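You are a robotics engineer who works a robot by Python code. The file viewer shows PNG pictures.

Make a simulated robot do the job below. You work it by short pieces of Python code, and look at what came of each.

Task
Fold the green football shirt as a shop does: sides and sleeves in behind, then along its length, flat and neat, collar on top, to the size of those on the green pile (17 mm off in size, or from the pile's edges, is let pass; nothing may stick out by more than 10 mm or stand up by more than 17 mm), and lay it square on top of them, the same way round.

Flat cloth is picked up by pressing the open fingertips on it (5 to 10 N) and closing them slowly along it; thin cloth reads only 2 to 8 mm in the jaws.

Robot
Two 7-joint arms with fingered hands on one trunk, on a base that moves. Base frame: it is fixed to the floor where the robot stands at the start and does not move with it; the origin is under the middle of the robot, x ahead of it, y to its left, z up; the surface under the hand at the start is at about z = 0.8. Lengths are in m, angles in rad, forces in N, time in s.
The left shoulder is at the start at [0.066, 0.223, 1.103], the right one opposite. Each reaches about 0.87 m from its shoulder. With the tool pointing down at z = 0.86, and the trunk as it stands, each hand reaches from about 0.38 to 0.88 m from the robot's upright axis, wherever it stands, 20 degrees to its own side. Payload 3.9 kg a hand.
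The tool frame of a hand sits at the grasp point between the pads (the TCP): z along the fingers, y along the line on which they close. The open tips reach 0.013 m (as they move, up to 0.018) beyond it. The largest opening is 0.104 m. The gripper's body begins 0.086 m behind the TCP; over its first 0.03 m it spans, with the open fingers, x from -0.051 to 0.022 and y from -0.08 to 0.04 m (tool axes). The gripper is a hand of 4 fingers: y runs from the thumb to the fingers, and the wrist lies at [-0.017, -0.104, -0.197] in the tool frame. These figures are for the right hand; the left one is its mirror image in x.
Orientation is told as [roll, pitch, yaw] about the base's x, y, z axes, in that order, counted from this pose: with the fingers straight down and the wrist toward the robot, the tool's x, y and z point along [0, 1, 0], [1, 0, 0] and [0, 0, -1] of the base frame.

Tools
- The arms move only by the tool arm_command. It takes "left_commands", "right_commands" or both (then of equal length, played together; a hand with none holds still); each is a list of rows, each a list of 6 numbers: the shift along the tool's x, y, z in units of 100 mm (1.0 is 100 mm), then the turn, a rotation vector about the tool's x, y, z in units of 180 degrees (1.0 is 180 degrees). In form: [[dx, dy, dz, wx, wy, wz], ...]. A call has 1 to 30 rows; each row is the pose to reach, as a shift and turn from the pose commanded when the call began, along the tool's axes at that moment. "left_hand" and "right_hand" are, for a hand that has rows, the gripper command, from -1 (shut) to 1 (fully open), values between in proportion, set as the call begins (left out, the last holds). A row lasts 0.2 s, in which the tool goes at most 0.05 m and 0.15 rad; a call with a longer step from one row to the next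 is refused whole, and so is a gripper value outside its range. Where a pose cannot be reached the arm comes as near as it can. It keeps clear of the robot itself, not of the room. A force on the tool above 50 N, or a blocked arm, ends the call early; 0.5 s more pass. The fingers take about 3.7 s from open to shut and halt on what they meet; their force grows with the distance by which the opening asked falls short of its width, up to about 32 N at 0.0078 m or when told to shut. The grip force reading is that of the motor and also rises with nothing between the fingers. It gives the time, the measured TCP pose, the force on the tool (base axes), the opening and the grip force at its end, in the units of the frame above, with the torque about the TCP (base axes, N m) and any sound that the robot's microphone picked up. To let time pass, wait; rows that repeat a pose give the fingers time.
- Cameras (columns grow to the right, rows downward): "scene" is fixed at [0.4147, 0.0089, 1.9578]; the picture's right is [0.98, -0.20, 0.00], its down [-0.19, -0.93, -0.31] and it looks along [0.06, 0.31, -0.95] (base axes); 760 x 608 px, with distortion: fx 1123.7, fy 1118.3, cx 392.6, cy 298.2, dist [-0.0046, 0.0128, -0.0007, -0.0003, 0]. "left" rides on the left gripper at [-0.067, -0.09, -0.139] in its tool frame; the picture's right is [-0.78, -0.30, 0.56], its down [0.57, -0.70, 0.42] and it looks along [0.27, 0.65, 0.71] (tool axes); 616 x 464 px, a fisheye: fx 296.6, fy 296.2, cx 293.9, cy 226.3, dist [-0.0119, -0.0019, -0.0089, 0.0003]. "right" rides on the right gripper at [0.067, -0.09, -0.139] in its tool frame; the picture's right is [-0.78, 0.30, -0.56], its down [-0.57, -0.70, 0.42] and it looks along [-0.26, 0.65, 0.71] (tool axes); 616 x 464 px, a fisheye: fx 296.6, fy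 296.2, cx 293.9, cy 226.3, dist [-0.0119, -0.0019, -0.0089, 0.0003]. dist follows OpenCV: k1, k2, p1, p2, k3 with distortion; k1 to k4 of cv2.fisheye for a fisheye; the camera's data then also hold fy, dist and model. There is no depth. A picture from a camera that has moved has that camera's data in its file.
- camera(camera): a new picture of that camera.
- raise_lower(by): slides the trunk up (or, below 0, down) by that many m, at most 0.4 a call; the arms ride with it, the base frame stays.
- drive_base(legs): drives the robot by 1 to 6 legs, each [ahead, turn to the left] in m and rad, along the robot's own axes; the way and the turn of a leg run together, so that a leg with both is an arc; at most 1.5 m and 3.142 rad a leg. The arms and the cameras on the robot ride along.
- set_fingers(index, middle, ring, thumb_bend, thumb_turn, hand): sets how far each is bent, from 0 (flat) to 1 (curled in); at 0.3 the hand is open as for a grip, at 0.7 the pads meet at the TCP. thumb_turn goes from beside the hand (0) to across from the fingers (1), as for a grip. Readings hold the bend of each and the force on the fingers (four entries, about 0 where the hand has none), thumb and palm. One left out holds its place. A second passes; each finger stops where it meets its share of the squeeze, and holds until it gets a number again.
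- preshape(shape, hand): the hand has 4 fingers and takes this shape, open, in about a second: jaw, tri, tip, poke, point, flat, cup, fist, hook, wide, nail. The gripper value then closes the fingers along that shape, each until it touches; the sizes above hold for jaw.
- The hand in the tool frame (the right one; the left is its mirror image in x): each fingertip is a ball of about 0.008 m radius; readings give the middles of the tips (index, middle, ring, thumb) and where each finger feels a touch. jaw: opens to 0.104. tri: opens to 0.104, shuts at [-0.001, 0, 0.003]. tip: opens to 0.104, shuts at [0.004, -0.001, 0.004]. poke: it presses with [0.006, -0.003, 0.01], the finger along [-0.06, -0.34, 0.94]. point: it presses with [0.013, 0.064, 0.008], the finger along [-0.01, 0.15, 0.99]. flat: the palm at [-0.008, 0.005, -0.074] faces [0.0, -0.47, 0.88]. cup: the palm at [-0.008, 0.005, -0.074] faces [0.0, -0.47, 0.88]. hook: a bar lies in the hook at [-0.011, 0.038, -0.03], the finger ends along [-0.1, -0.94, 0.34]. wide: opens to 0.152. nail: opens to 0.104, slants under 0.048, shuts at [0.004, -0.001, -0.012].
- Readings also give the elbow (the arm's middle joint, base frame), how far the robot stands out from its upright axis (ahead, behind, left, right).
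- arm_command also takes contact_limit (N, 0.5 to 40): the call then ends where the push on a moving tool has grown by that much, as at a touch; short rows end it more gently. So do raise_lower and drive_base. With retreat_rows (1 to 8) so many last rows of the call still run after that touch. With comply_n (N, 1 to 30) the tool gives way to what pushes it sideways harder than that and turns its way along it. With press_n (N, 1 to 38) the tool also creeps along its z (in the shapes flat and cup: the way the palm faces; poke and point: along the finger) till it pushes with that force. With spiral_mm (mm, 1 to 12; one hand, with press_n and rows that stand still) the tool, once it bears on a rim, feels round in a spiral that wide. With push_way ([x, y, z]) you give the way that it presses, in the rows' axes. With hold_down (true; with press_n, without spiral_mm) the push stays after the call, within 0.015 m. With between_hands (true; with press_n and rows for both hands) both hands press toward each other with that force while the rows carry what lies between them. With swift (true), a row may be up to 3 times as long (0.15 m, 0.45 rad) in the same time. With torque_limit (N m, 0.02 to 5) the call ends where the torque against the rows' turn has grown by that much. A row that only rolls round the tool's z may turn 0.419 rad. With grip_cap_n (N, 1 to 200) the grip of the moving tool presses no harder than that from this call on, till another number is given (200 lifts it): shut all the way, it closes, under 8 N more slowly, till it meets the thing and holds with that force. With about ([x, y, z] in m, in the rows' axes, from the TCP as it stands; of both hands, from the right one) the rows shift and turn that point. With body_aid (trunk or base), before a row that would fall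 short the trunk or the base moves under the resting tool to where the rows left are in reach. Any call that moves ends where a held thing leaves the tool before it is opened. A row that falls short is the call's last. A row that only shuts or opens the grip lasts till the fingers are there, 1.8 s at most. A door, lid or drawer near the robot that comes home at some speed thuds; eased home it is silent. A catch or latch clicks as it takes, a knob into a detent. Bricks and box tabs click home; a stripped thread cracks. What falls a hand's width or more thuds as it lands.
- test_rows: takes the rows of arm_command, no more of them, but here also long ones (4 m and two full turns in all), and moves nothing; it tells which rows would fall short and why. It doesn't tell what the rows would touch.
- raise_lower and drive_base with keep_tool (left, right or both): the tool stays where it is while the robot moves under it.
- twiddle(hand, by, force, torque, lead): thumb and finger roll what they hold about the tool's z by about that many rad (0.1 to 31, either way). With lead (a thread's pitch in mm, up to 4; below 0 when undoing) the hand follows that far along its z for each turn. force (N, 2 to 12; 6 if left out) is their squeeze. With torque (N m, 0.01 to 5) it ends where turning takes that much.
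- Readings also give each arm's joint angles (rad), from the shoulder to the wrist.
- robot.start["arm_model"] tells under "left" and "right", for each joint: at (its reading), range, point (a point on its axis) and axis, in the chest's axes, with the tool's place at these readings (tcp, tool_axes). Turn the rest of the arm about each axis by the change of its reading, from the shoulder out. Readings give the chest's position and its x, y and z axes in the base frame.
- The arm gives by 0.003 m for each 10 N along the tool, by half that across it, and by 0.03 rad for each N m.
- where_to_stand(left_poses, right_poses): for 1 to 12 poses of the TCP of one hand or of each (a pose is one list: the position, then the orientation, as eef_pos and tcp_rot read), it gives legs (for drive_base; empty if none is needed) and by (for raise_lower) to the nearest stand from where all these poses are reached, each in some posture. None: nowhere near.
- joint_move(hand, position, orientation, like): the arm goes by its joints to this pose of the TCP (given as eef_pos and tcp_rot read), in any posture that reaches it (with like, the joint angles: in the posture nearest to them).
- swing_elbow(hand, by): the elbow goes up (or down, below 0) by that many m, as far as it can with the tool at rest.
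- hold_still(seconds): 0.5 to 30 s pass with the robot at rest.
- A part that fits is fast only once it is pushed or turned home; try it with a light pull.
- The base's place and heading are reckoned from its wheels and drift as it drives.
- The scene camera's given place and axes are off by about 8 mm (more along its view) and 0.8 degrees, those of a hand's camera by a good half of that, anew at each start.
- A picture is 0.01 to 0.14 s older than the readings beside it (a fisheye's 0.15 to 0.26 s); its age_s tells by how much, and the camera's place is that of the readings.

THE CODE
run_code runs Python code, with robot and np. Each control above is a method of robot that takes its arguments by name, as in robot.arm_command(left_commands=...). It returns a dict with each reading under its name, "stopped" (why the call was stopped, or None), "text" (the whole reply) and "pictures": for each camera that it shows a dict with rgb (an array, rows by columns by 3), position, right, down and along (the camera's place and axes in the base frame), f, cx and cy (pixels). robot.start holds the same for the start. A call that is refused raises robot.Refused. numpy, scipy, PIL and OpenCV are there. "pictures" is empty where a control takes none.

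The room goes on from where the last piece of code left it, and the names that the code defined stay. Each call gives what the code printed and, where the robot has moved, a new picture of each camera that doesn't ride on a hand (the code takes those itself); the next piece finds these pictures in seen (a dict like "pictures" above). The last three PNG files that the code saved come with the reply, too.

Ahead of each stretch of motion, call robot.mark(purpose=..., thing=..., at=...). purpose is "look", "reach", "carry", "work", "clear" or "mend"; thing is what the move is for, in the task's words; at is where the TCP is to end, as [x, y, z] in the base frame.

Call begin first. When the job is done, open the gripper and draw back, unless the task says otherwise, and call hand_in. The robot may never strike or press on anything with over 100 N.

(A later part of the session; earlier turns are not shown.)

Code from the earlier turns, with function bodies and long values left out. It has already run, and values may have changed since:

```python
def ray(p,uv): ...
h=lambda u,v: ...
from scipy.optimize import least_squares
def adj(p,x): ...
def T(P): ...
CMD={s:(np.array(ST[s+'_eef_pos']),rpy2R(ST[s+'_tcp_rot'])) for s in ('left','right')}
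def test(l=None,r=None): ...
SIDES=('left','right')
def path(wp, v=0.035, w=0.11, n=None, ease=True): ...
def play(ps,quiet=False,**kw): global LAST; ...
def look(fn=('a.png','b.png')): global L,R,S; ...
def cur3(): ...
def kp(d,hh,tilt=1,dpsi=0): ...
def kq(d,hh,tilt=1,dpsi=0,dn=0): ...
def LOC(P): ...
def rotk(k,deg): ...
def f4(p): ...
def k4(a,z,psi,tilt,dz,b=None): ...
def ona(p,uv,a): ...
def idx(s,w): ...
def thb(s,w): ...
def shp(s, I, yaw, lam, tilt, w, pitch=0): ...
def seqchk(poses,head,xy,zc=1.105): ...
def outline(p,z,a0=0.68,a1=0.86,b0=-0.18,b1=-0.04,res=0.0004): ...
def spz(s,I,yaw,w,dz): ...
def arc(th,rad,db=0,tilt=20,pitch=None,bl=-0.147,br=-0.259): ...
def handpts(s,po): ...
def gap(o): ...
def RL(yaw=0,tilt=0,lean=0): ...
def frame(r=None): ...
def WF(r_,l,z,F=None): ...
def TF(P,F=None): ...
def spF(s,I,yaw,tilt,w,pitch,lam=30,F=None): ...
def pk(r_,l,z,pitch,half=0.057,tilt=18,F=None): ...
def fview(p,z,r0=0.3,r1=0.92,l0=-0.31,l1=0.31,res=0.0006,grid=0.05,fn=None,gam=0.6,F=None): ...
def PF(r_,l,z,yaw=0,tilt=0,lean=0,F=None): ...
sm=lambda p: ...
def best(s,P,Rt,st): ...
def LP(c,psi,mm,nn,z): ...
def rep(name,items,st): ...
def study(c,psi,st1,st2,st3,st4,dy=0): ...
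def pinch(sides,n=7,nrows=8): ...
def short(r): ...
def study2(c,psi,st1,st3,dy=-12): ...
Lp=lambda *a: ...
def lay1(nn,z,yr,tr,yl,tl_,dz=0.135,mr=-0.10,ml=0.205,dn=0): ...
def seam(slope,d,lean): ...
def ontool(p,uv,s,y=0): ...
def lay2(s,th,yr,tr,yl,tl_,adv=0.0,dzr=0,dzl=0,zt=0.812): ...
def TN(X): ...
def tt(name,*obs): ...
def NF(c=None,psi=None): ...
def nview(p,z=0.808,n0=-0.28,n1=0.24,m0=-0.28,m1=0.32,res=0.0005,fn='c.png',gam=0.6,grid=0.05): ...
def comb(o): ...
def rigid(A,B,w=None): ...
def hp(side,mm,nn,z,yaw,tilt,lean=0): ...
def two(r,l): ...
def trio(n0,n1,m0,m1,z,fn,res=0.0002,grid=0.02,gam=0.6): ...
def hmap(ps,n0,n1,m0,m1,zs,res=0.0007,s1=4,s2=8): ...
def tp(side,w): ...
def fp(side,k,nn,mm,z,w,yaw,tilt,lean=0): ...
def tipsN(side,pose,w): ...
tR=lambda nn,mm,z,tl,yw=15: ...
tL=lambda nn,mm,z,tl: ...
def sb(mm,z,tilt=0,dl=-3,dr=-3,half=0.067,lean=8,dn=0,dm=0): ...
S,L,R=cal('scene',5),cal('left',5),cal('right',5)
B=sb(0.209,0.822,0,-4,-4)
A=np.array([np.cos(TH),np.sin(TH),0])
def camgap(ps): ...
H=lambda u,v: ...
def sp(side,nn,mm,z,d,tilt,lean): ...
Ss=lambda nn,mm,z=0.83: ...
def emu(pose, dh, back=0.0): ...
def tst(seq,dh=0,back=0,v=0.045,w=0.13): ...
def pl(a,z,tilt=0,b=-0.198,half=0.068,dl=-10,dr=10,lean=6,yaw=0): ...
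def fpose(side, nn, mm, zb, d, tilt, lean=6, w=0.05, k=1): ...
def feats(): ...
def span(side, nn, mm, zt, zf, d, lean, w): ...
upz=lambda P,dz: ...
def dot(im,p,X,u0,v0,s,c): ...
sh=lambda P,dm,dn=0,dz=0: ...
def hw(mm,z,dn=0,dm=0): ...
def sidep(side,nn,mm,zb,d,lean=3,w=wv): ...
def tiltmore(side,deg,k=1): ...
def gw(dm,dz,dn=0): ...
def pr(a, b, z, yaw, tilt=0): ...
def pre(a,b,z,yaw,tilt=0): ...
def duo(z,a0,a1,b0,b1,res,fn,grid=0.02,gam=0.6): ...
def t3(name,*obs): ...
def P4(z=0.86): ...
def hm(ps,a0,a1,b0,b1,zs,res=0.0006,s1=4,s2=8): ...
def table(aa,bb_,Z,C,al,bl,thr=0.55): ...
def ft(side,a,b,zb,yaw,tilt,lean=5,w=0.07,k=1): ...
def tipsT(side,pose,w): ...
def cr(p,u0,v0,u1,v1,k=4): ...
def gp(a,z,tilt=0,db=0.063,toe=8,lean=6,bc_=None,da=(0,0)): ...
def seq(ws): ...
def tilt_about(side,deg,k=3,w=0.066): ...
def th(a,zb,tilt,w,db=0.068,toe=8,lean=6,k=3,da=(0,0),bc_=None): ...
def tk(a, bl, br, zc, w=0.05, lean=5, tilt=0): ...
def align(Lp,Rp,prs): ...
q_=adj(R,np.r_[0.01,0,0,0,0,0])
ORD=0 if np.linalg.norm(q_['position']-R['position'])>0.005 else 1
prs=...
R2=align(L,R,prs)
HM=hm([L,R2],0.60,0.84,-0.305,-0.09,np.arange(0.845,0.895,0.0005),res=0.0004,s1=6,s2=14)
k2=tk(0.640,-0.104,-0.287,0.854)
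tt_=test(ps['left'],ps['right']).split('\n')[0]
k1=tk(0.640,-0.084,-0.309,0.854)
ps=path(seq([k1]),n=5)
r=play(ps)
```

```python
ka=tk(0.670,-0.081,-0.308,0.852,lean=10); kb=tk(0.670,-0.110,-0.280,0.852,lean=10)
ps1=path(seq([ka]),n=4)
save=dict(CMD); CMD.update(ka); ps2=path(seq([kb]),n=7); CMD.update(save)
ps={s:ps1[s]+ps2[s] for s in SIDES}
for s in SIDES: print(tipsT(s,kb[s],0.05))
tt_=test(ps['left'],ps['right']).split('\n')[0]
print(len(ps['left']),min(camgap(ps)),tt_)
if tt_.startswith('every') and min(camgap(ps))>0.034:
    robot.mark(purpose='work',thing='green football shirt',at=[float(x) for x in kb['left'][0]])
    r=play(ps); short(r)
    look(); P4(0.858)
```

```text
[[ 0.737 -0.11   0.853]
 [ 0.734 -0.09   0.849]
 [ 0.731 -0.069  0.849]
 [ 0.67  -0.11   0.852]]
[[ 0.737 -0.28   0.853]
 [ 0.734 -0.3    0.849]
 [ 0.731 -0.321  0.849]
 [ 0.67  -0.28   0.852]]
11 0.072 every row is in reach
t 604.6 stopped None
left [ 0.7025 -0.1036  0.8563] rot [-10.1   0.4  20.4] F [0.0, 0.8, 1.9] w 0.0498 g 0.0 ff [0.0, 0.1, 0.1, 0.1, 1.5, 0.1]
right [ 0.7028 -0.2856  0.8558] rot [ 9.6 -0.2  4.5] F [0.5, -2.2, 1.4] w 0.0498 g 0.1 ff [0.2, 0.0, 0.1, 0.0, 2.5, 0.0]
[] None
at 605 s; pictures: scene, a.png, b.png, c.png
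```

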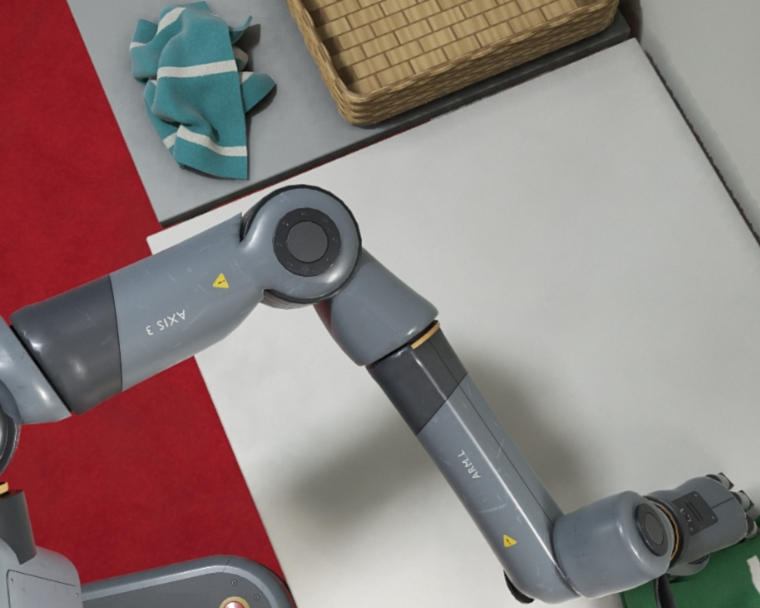

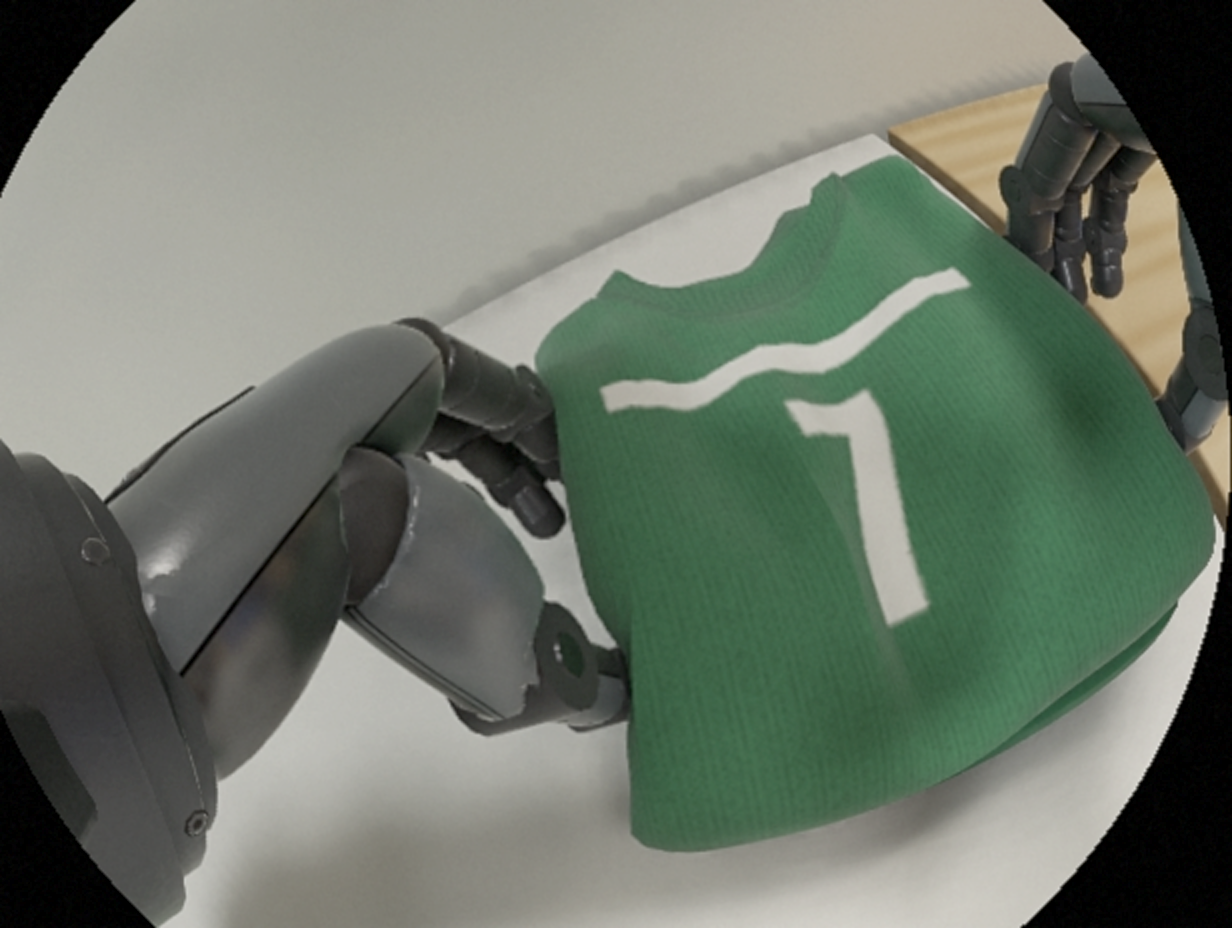

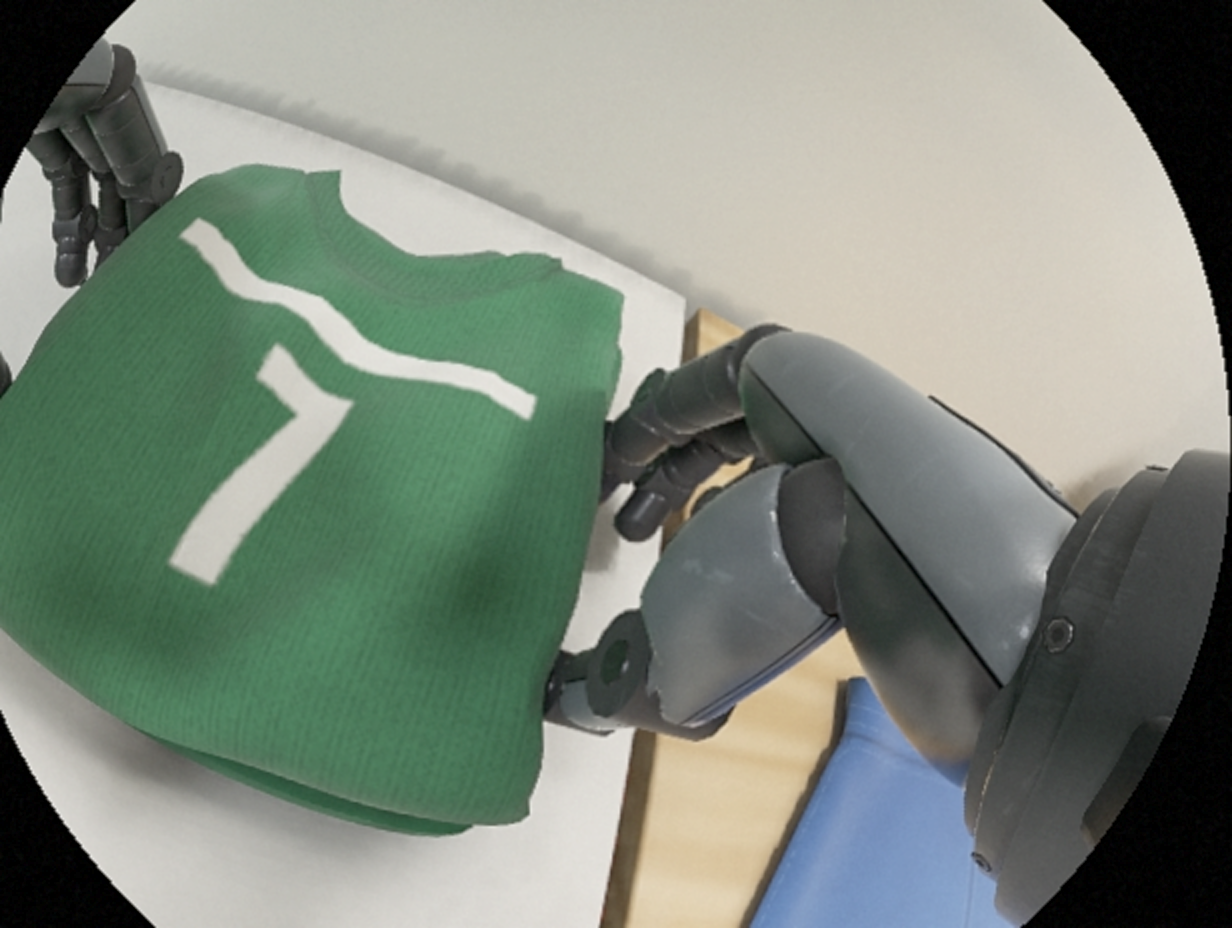

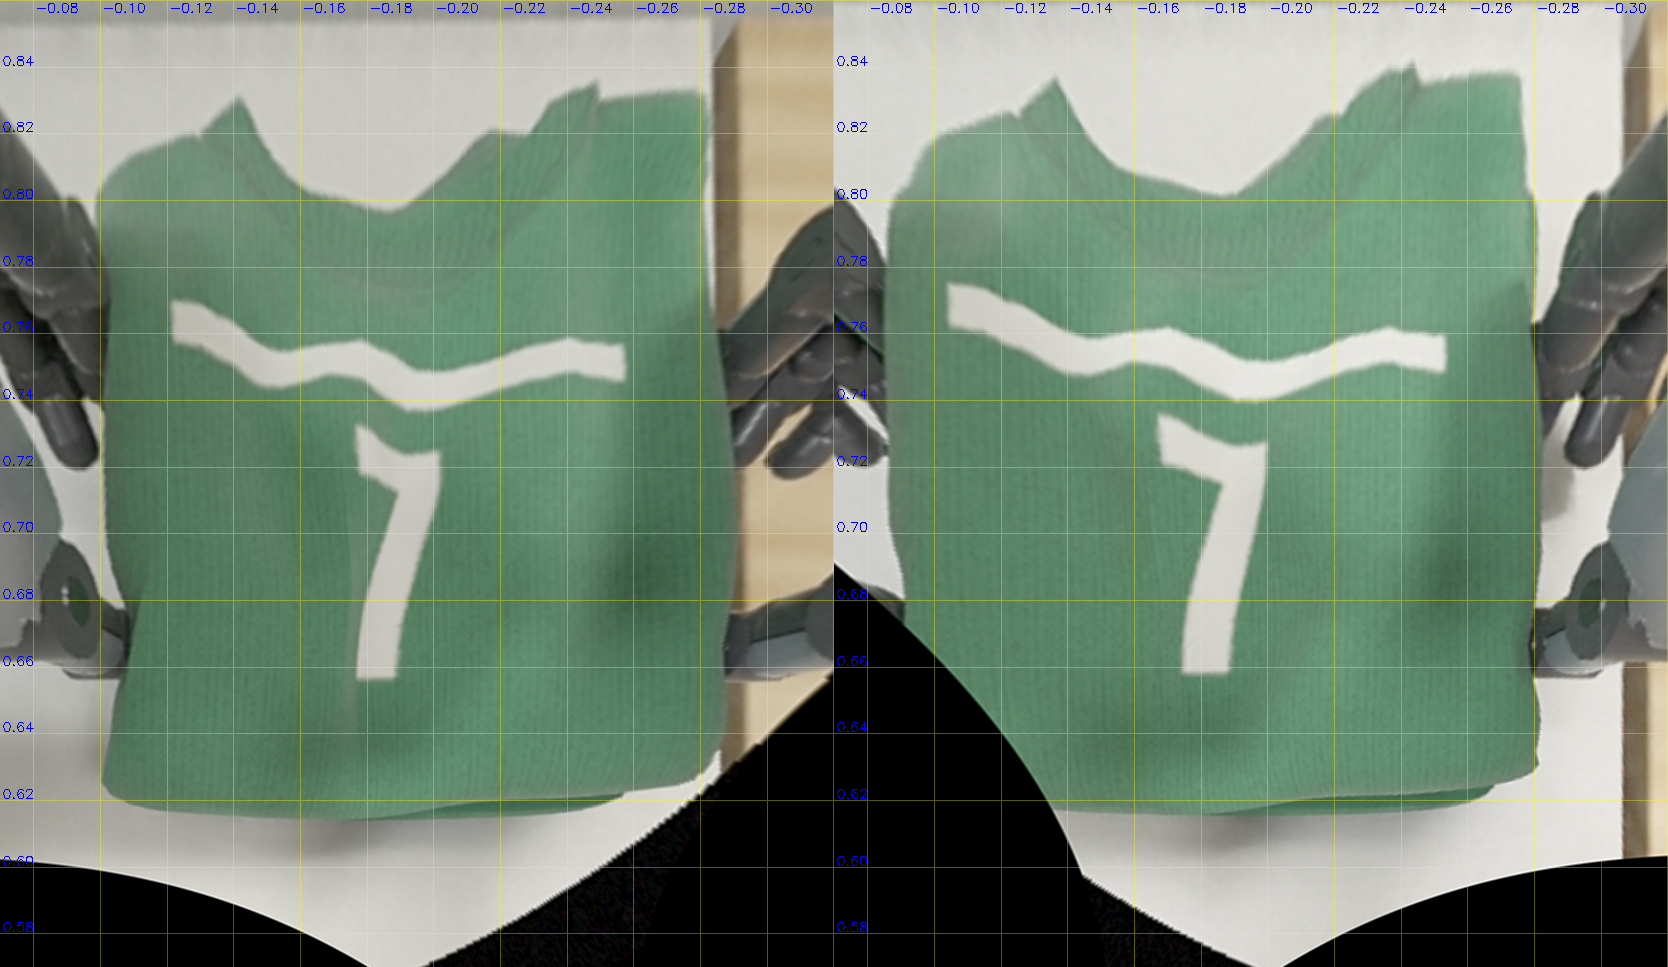

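```python
kc=tk(0.668,-0.082,-0.308,0.856,lean=7)
ps=path(seq([kc]),n=6)
r=play(ps); short(r)
look(); P4(0.858)
```

```text
t 607.0 stopped None
left [ 0.7005 -0.0764  0.8598] rot [-7.3  0.2 20.4] F [0.0, -0.1, -0.1] w 0.0503 g 0.0 ff [0.1, 0.0, 0.1, 0.0, 0.0, 0.1]
right [ 0.7008 -0.3128  0.8589] rot [ 6.9 -0.3  4.3] F [0.0, 0.2, -0.2] w 0.0504 g 0.0 ff [0.0, 0.1, 0.0, 0.1, 0.1, 0.1]
[] None
at 607 s; pictures: scene, a.png, b.png, c.png
```

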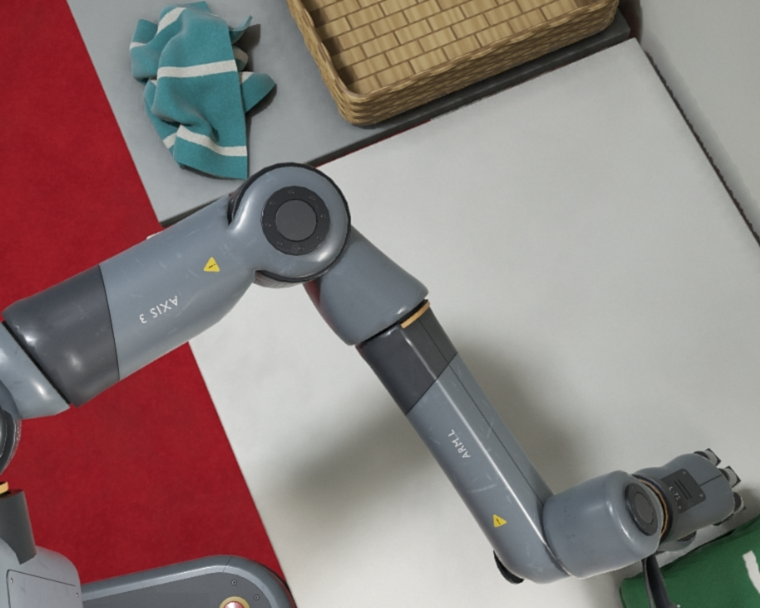

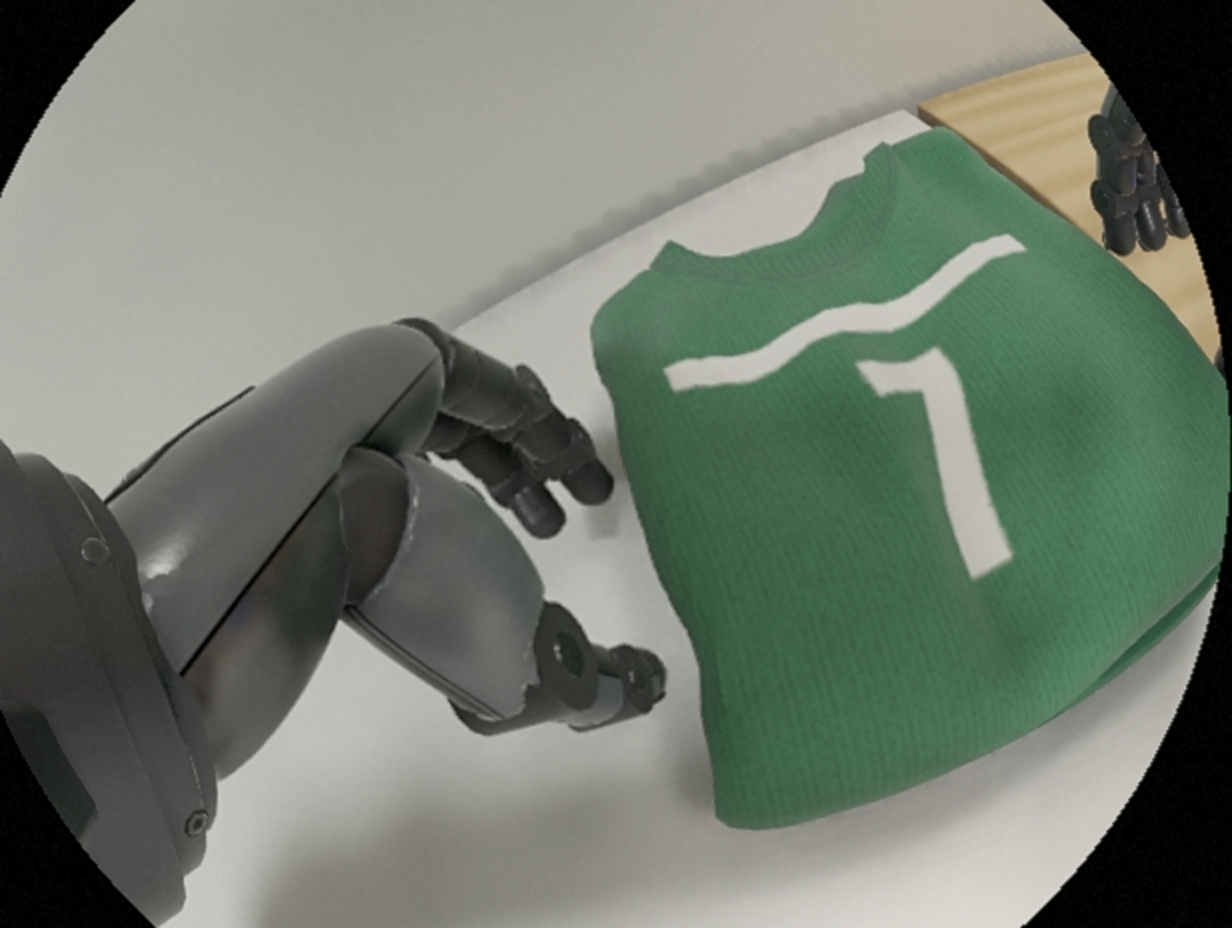

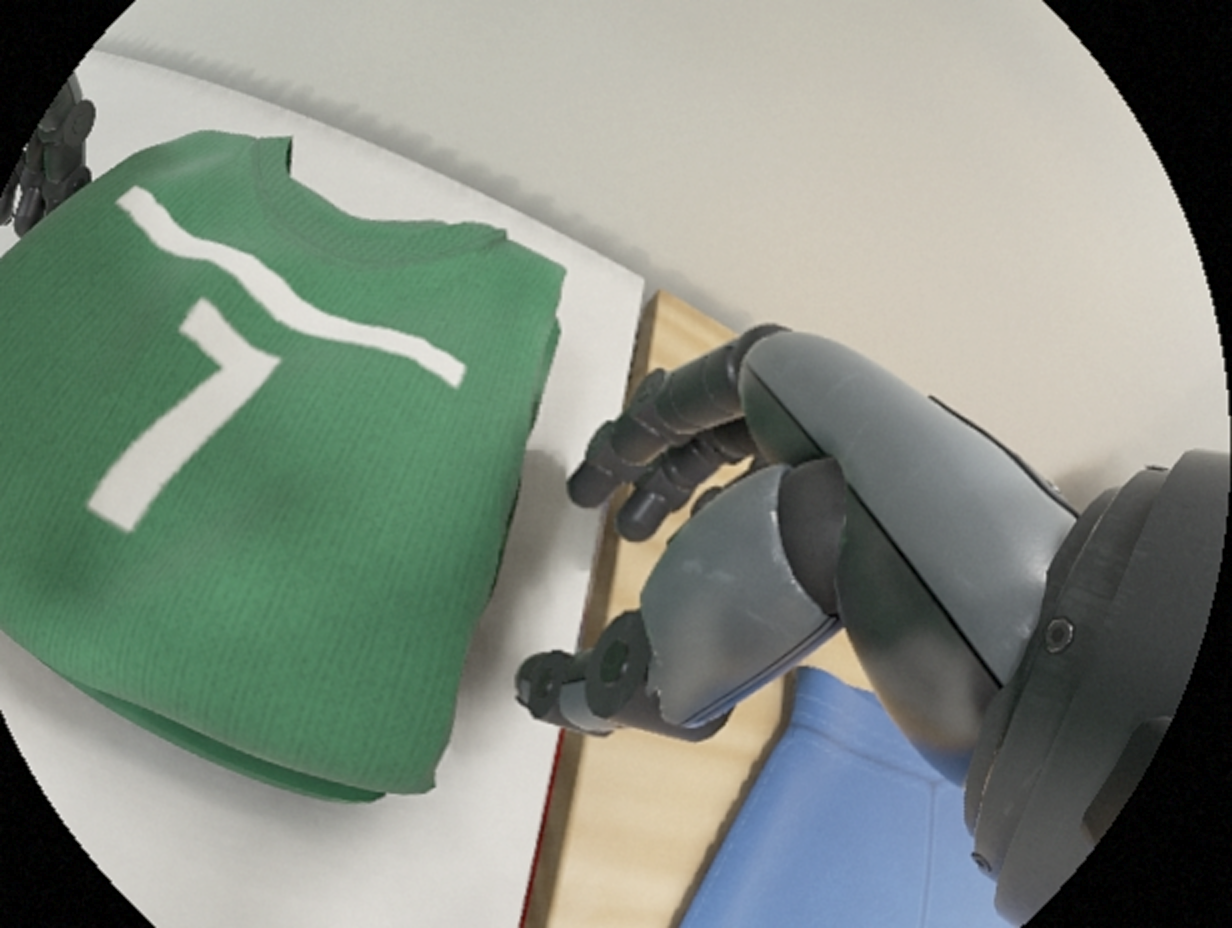

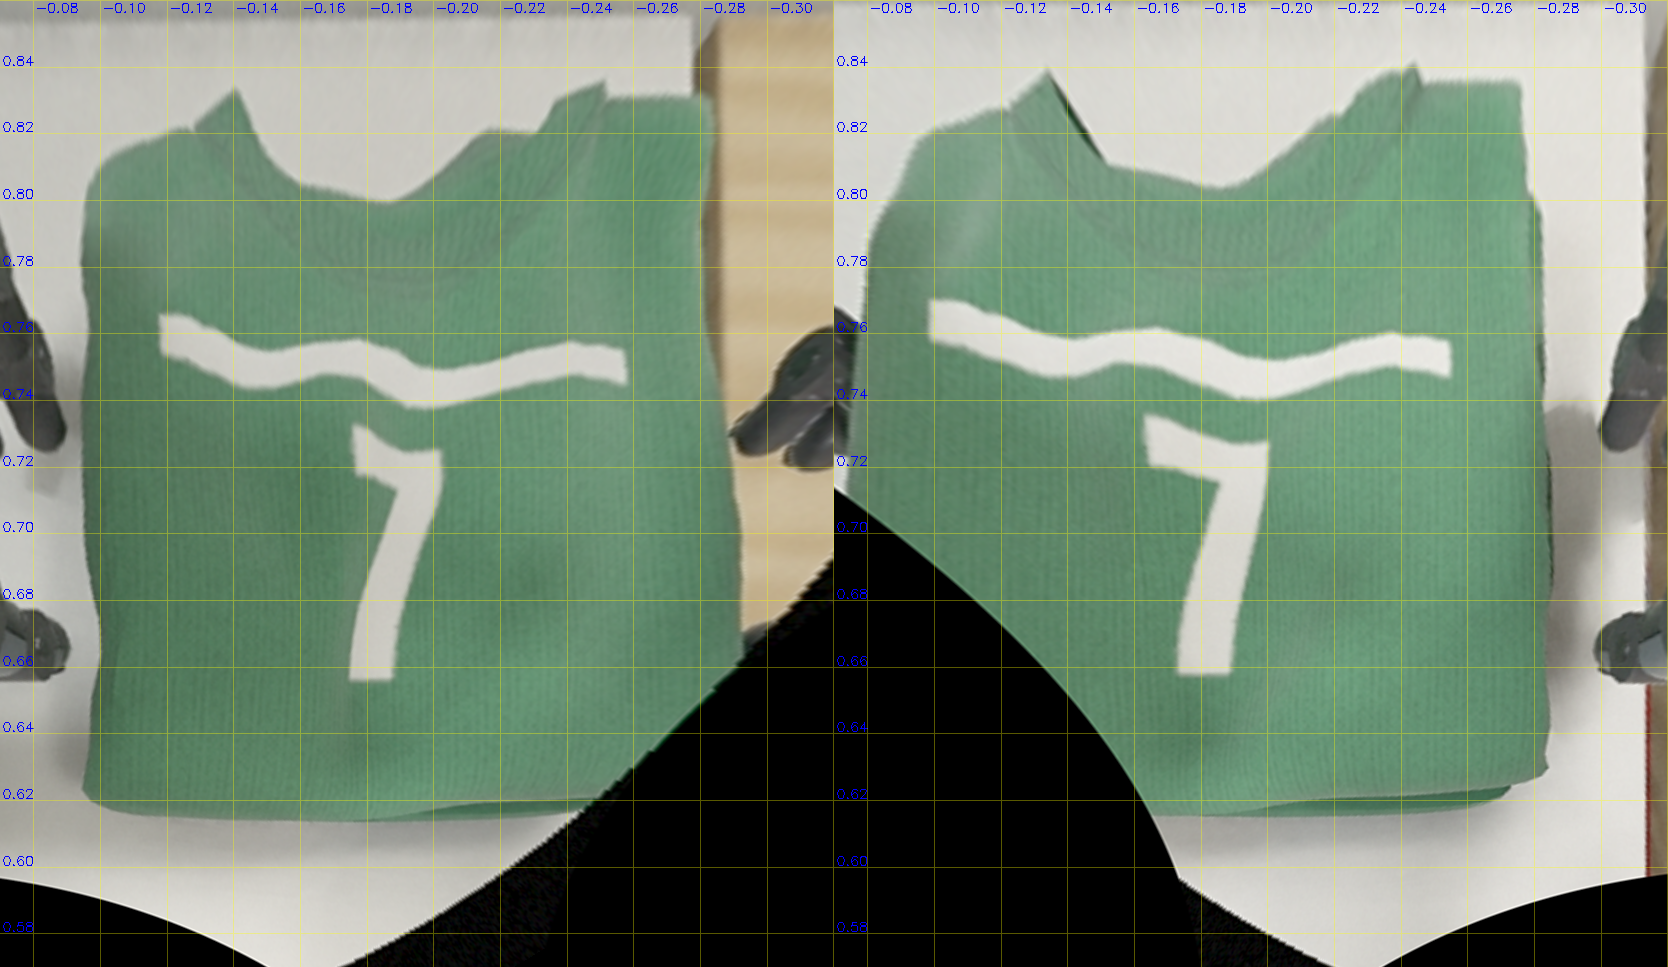

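```python
K2=(L,R)
prs=[(h(*l),h(*r_)) for l,r_ in [((665,370),(135,186)),((674,392),(116,203)),((1009,234),(467,369)),((1027,249),(459,389)),((856,362),(203,297)),((880,396),(179,329)),((938,347),(281,360)),((974,580),(88,506)),((1014,556),(130,533)),((670,240),(292,136)),((886,142),(506,229))]]
R2=align(L,R,prs)
for (l,r_),n in zip(prs,'sLf sLn sRf sRn 7tl 7tl2 7tr 7bl 7br cL cR'.split()): t3(n,(L,l),(R2,r_))
HM=hm([L,R2],0.60,0.84,-0.305,-0.085,np.arange(0.85,0.895,0.0005),res=0.0004,s1=6,s2=14)
table(*HM,np.arange(0.82,0.615,-0.0125),np.arange(-0.10,-0.295,-0.0125),thr=0.3)
for p in (L,R): print(T(p['position']).round(3))
```

```text
[0.0005 0.0139 0.0025] [ 0.59  0.07 -0.91 -0.51 -0.    0.14 -0.06  0.52 -0.22 -0.05  0.47  0.03  0.07  0.49]
sLf [ 0.7466 -0.1204  0.8774] [0.0003 0.0003]
sLn [ 0.7367 -0.1206  0.8774] [0. 0.]
sRf [ 0.7517 -0.2549  0.8605] [0.0005 0.0005]
sRn [ 0.7417 -0.2552  0.8614] [0.0003 0.0003]
7tl [ 0.7224 -0.1724  0.8722] [0. 0.]
7tl2 [ 0.709  -0.1731  0.8719] [0.0001 0.0001]
7tr [ 0.7231 -0.2014  0.86  ] [0. 0.]
7bl [ 0.6556 -0.1747  0.8597] [0.0003 0.0003]
7br [ 0.6564 -0.1884  0.8565] [0.0001 0.0001]
cL [ 0.8235 -0.141   0.8645] [0. 0.]
cR [ 0.8199 -0.2443  0.8684] [0.0002 0.0002]
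  b    -100 -112 -125 -138 -150 -162 -175 -188 -200 -212 -225 -237 -250 -262 -275 -288
 0.820   63   63   62   62   61   61   56   54   54   53   67   65   66   61   93    .
 0.807   63   63   63   60   60   61   59   54   54   54   68   67   67    .   71   71
 0.795   62   63   66    .   61   60   59   57   53    .   64   65    .   70   70   70
 0.783    .    .    .    .   66   65   64   58   57   62   63   86   59   62   63   64
 0.770   71   71   73    .   67   66   64   63   61   61   57   61   60   63   63   64
 0.758   73   74   76   73   68   67   68   66   62   59   59   62   62   62   63   63
 0.745    .   76   78   71   68   69   69   65   59   58   60   63   62   62   63    .
 0.733    .    .   78   71   69   71   69   64   59   59   62   66   63   63   64    .
 0.720   74    .   78   72   69   72   72   62   60   61   66   66   64    .   64    .
 0.708    .    .    .    .   69   72   72   62   60   60   66   66   65    .   65   65
 0.695    .    .    .    .    .   71   61   61   58   58   66   66   66    .   66   66
 0.683    .    .    .    .    .   60   61   56   57    .    .   68   67   57   66   66
 0.670    .    .    .    .    .   60   60   56   56    .   68   68   67    .    .    .
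 0.658    .    .    .    .    .   60   60   56   56    .   69   69   67    .    .    .
 0.645    .    .    .    .    .    .   60   57    .    .   69   68    .    .    .    .
 0.633    .    .    .    .    .    .    .   59    .   51   53   50    .    .    .    .
 0.620    .    .    .    .    .    .    .   52   52   50   50   50    .    .    .    .
[ 0.622 -0.136  1.008]
[ 0.622 -0.249  1.006]
at 607 s; pictures: none, as the robot has not moved
```

```python
def two_(l,r_,tilt=1,w=0.05,toe=8,lean=6,k=3):
    return {'left':ft('left',*l,-toe,tilt,lean,w,k),'right':ft('right',*r_,toe,tilt,lean,w,k)}
u0=tk(0.685,-0.084,-0.306,0.895,lean=7)
u1=two_((0.722,-0.123,0.888),(0.726,-0.260,0.888))
u2=two_((0.722,-0.124,0.858),(0.726,-0.259,0.858))
u3=two_((0.732,-0.131,0.857),(0.727,-0.262,0.857))
for s in SIDES: print(tipsT(s,u2[s],0.05))
ps1=path(seq([u0,u1,u2]),v=0.022,w=0.08)
save=dict(CMD); CMD.update(u2); ps2=path(seq([u3]),n=4); CMD.update(save)
ps={s:ps1[s]+ps2[s] for s in SIDES}
print([tipsT('left',p,0.05)[[0,3]].tolist() for p in ps['left'][:7]])
tt_=test(ps['left'],ps['right']).split('\n')[0]
print(len(ps['left']),min(camgap(ps)),tt_)
if tt_.startswith('every') and min(camgap(ps))>0.034:
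    robot.mark(purpose='work',thing='green football shirt',at=[float(x) for x in u3['left'][0]])
    r=play(ps,contact_limit=None) if False else play(ps); short(r)
    look(); P4(0.86)
```

```text
[[ 0.786 -0.143  0.867]
 [ 0.789 -0.123  0.865]
 [ 0.792 -0.101  0.866]
 [ 0.722 -0.124  0.866]]
[[ 0.79  -0.24   0.867]
 [ 0.793 -0.26   0.865]
 [ 0.796 -0.282  0.866]
 [ 0.726 -0.259  0.866]]
[[[0.737, -0.082, 0.864], [0.67, -0.082, 0.864]], [[0.743, -0.082, 0.884], [0.677, -0.082, 0.884]], [[0.752, -0.084, 0.895], [0.686, -0.084, 0.895]], [[0.764, -0.097, 0.896], [0.697, -0.092, 0.896]], [[0.776, -0.117, 0.897], [0.71, -0.107, 0.896]], [[0.785, -0.136, 0.897], [0.72, -0.12, 0.896]], [[0.786, -0.142, 0.895], [0.722, -0.123, 0.894]]]
13 0.045 every row is in reach
t 610.8 stopped None
left [ 0.7647 -0.1348  0.8694] rot [-6.1 -0.9  4.4] F [-0.7, 0.2, 0.5] w 0.05 g 0.0 ff [0.0, 0.1, 0.0, 0.0, 0.1, 0.1]
right [ 0.76   -0.2566  0.8695] rot [ 5.9 -1.2 20.2] F [-0.5, 1.2, 2.1] w 0.0496 g 0.1 ff [0.0, 0.1, 0.1, 0.0, 0.0, 0.1]
[] None
at 611 s; pictures: scene, a.png, b.png, c.png
```

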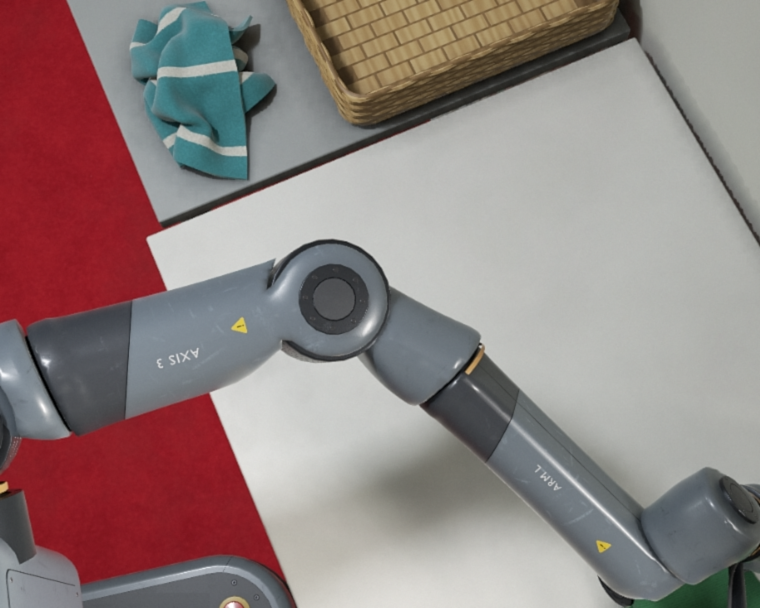

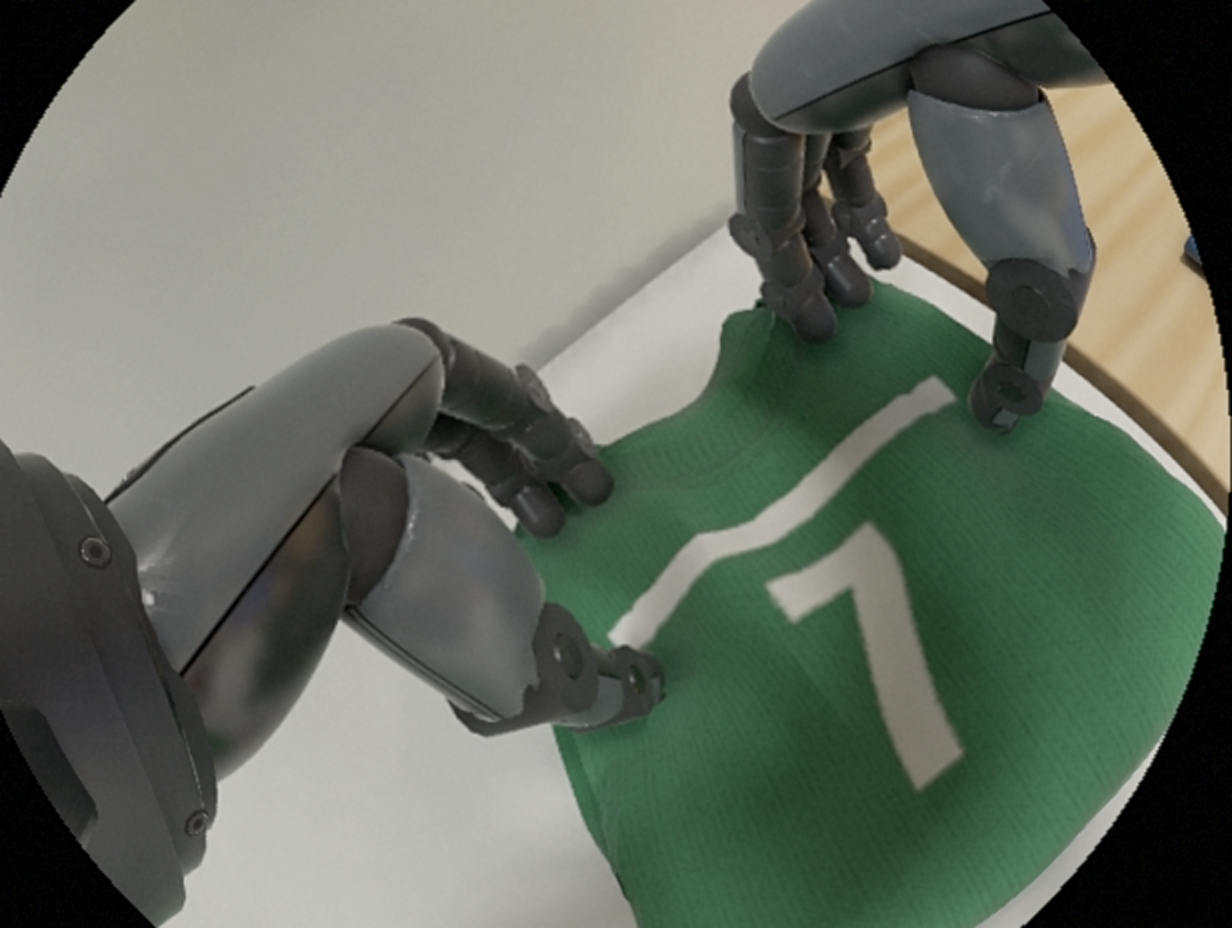

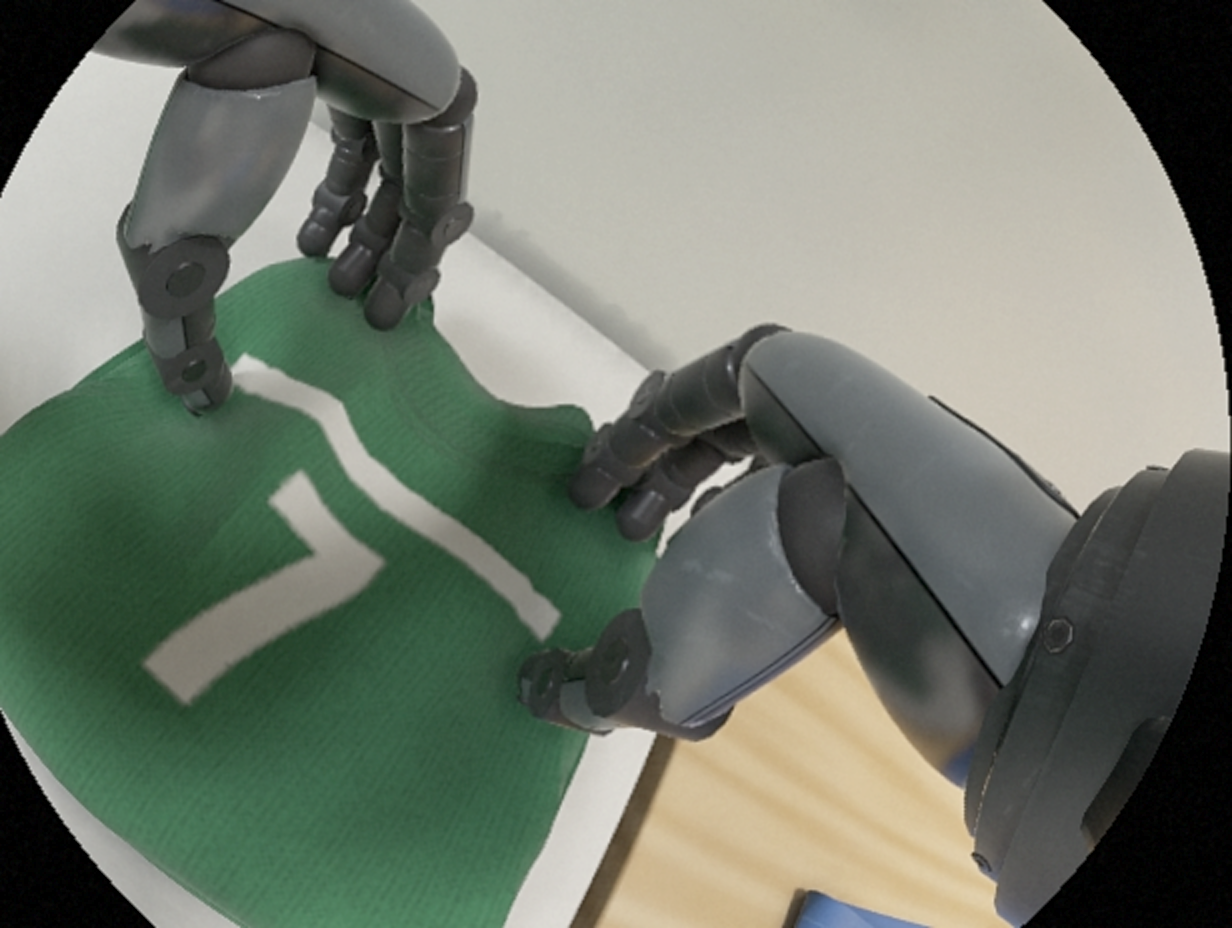

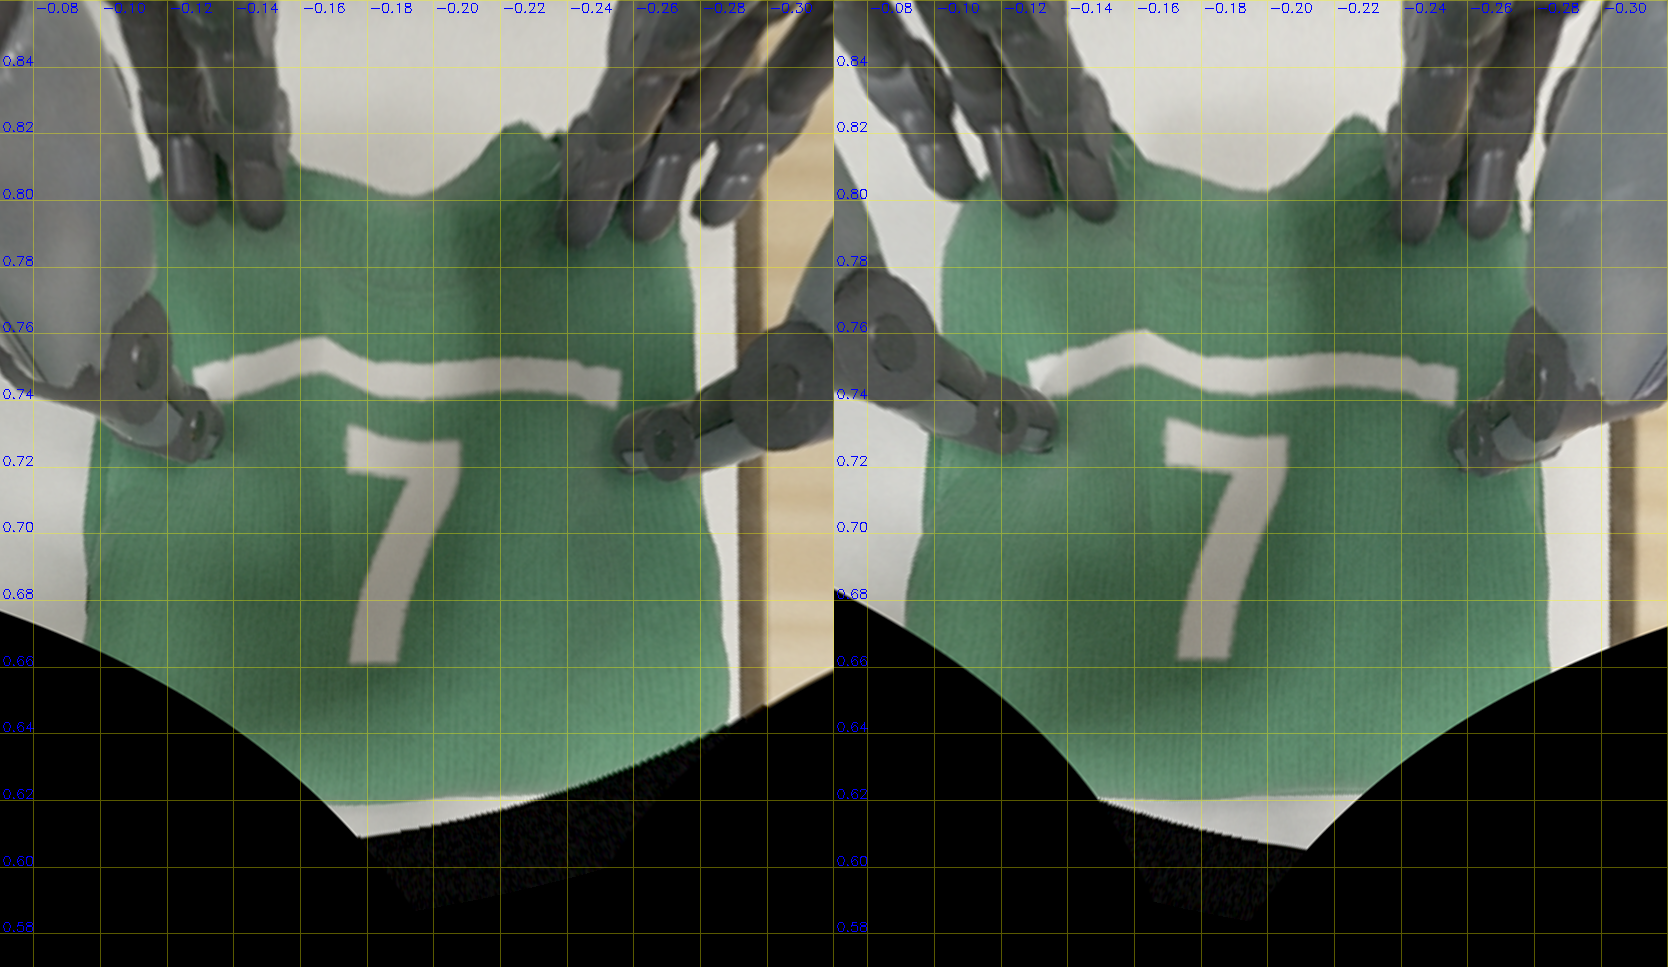

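```python
v0={s:upz(CMD[s],0.028) for s in SIDES}
v1=tk(0.675,-0.078,-0.303,0.893,lean=15); v2=tk(0.655,-0.072,-0.306,0.862,lean=18)
ps=path(seq([v0,v1,v2]),v=0.025,w=0.09)
tt_=test(ps['left'],ps['right']).split('\n')[0]
print([tipsT('left',p,0.05)[[0,3]].tolist() for p in ps['left']])
print(len(ps['left']),min(camgap(ps)),tt_)
if tt_.startswith('every') and min(camgap(ps))>0.034:
    robot.mark(purpose='reach',thing='green football shirt',at=[float(x) for x in v2['left'][0]])
    r=play(ps); short(r)
    look(); P4(0.858)
    for p in (L,R): print(T(p['position']).round(3))
```

```text
[[[0.796, -0.15, 0.877], [0.732, -0.131, 0.876]], [[0.796, -0.149, 0.894], [0.732, -0.131, 0.893]], [[0.789, -0.136, 0.895], [0.724, -0.123, 0.893]], [[0.772, -0.111, 0.895], [0.706, -0.103, 0.893]], [[0.753, -0.087, 0.895], [0.686, -0.084, 0.893]], [[0.737, -0.076, 0.892], [0.67, -0.076, 0.891]], [[0.726, -0.073, 0.873], [0.659, -0.073, 0.871]], [[0.722, -0.072, 0.864], [0.655, -0.072, 0.862]]]
8 0.045 every row is in reach
t 613.4 stopped None
left [ 0.6876 -0.0657  0.8645] rot [-17.9   0.   20.6] F [0.1, -0.3, 0.0] w 0.0505 g 0.1 ff [0.0, 0.1, 0.0, 0.1, 0.0, 0.0]
right [ 0.6881 -0.3117  0.865 ] rot [18.  -0.1  4.2] F [0.0, 0.3, -0.1] w 0.0504 g 0.1 ff [0.1, 0.0, 0.1, 0.0, 0.1, 0.1]
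[] None
[ 0.605 -0.098  1.02 ]
[ 0.605 -0.278  1.02 ]
at 613 s; pictures: scene, a.png, b.png, c.png
```

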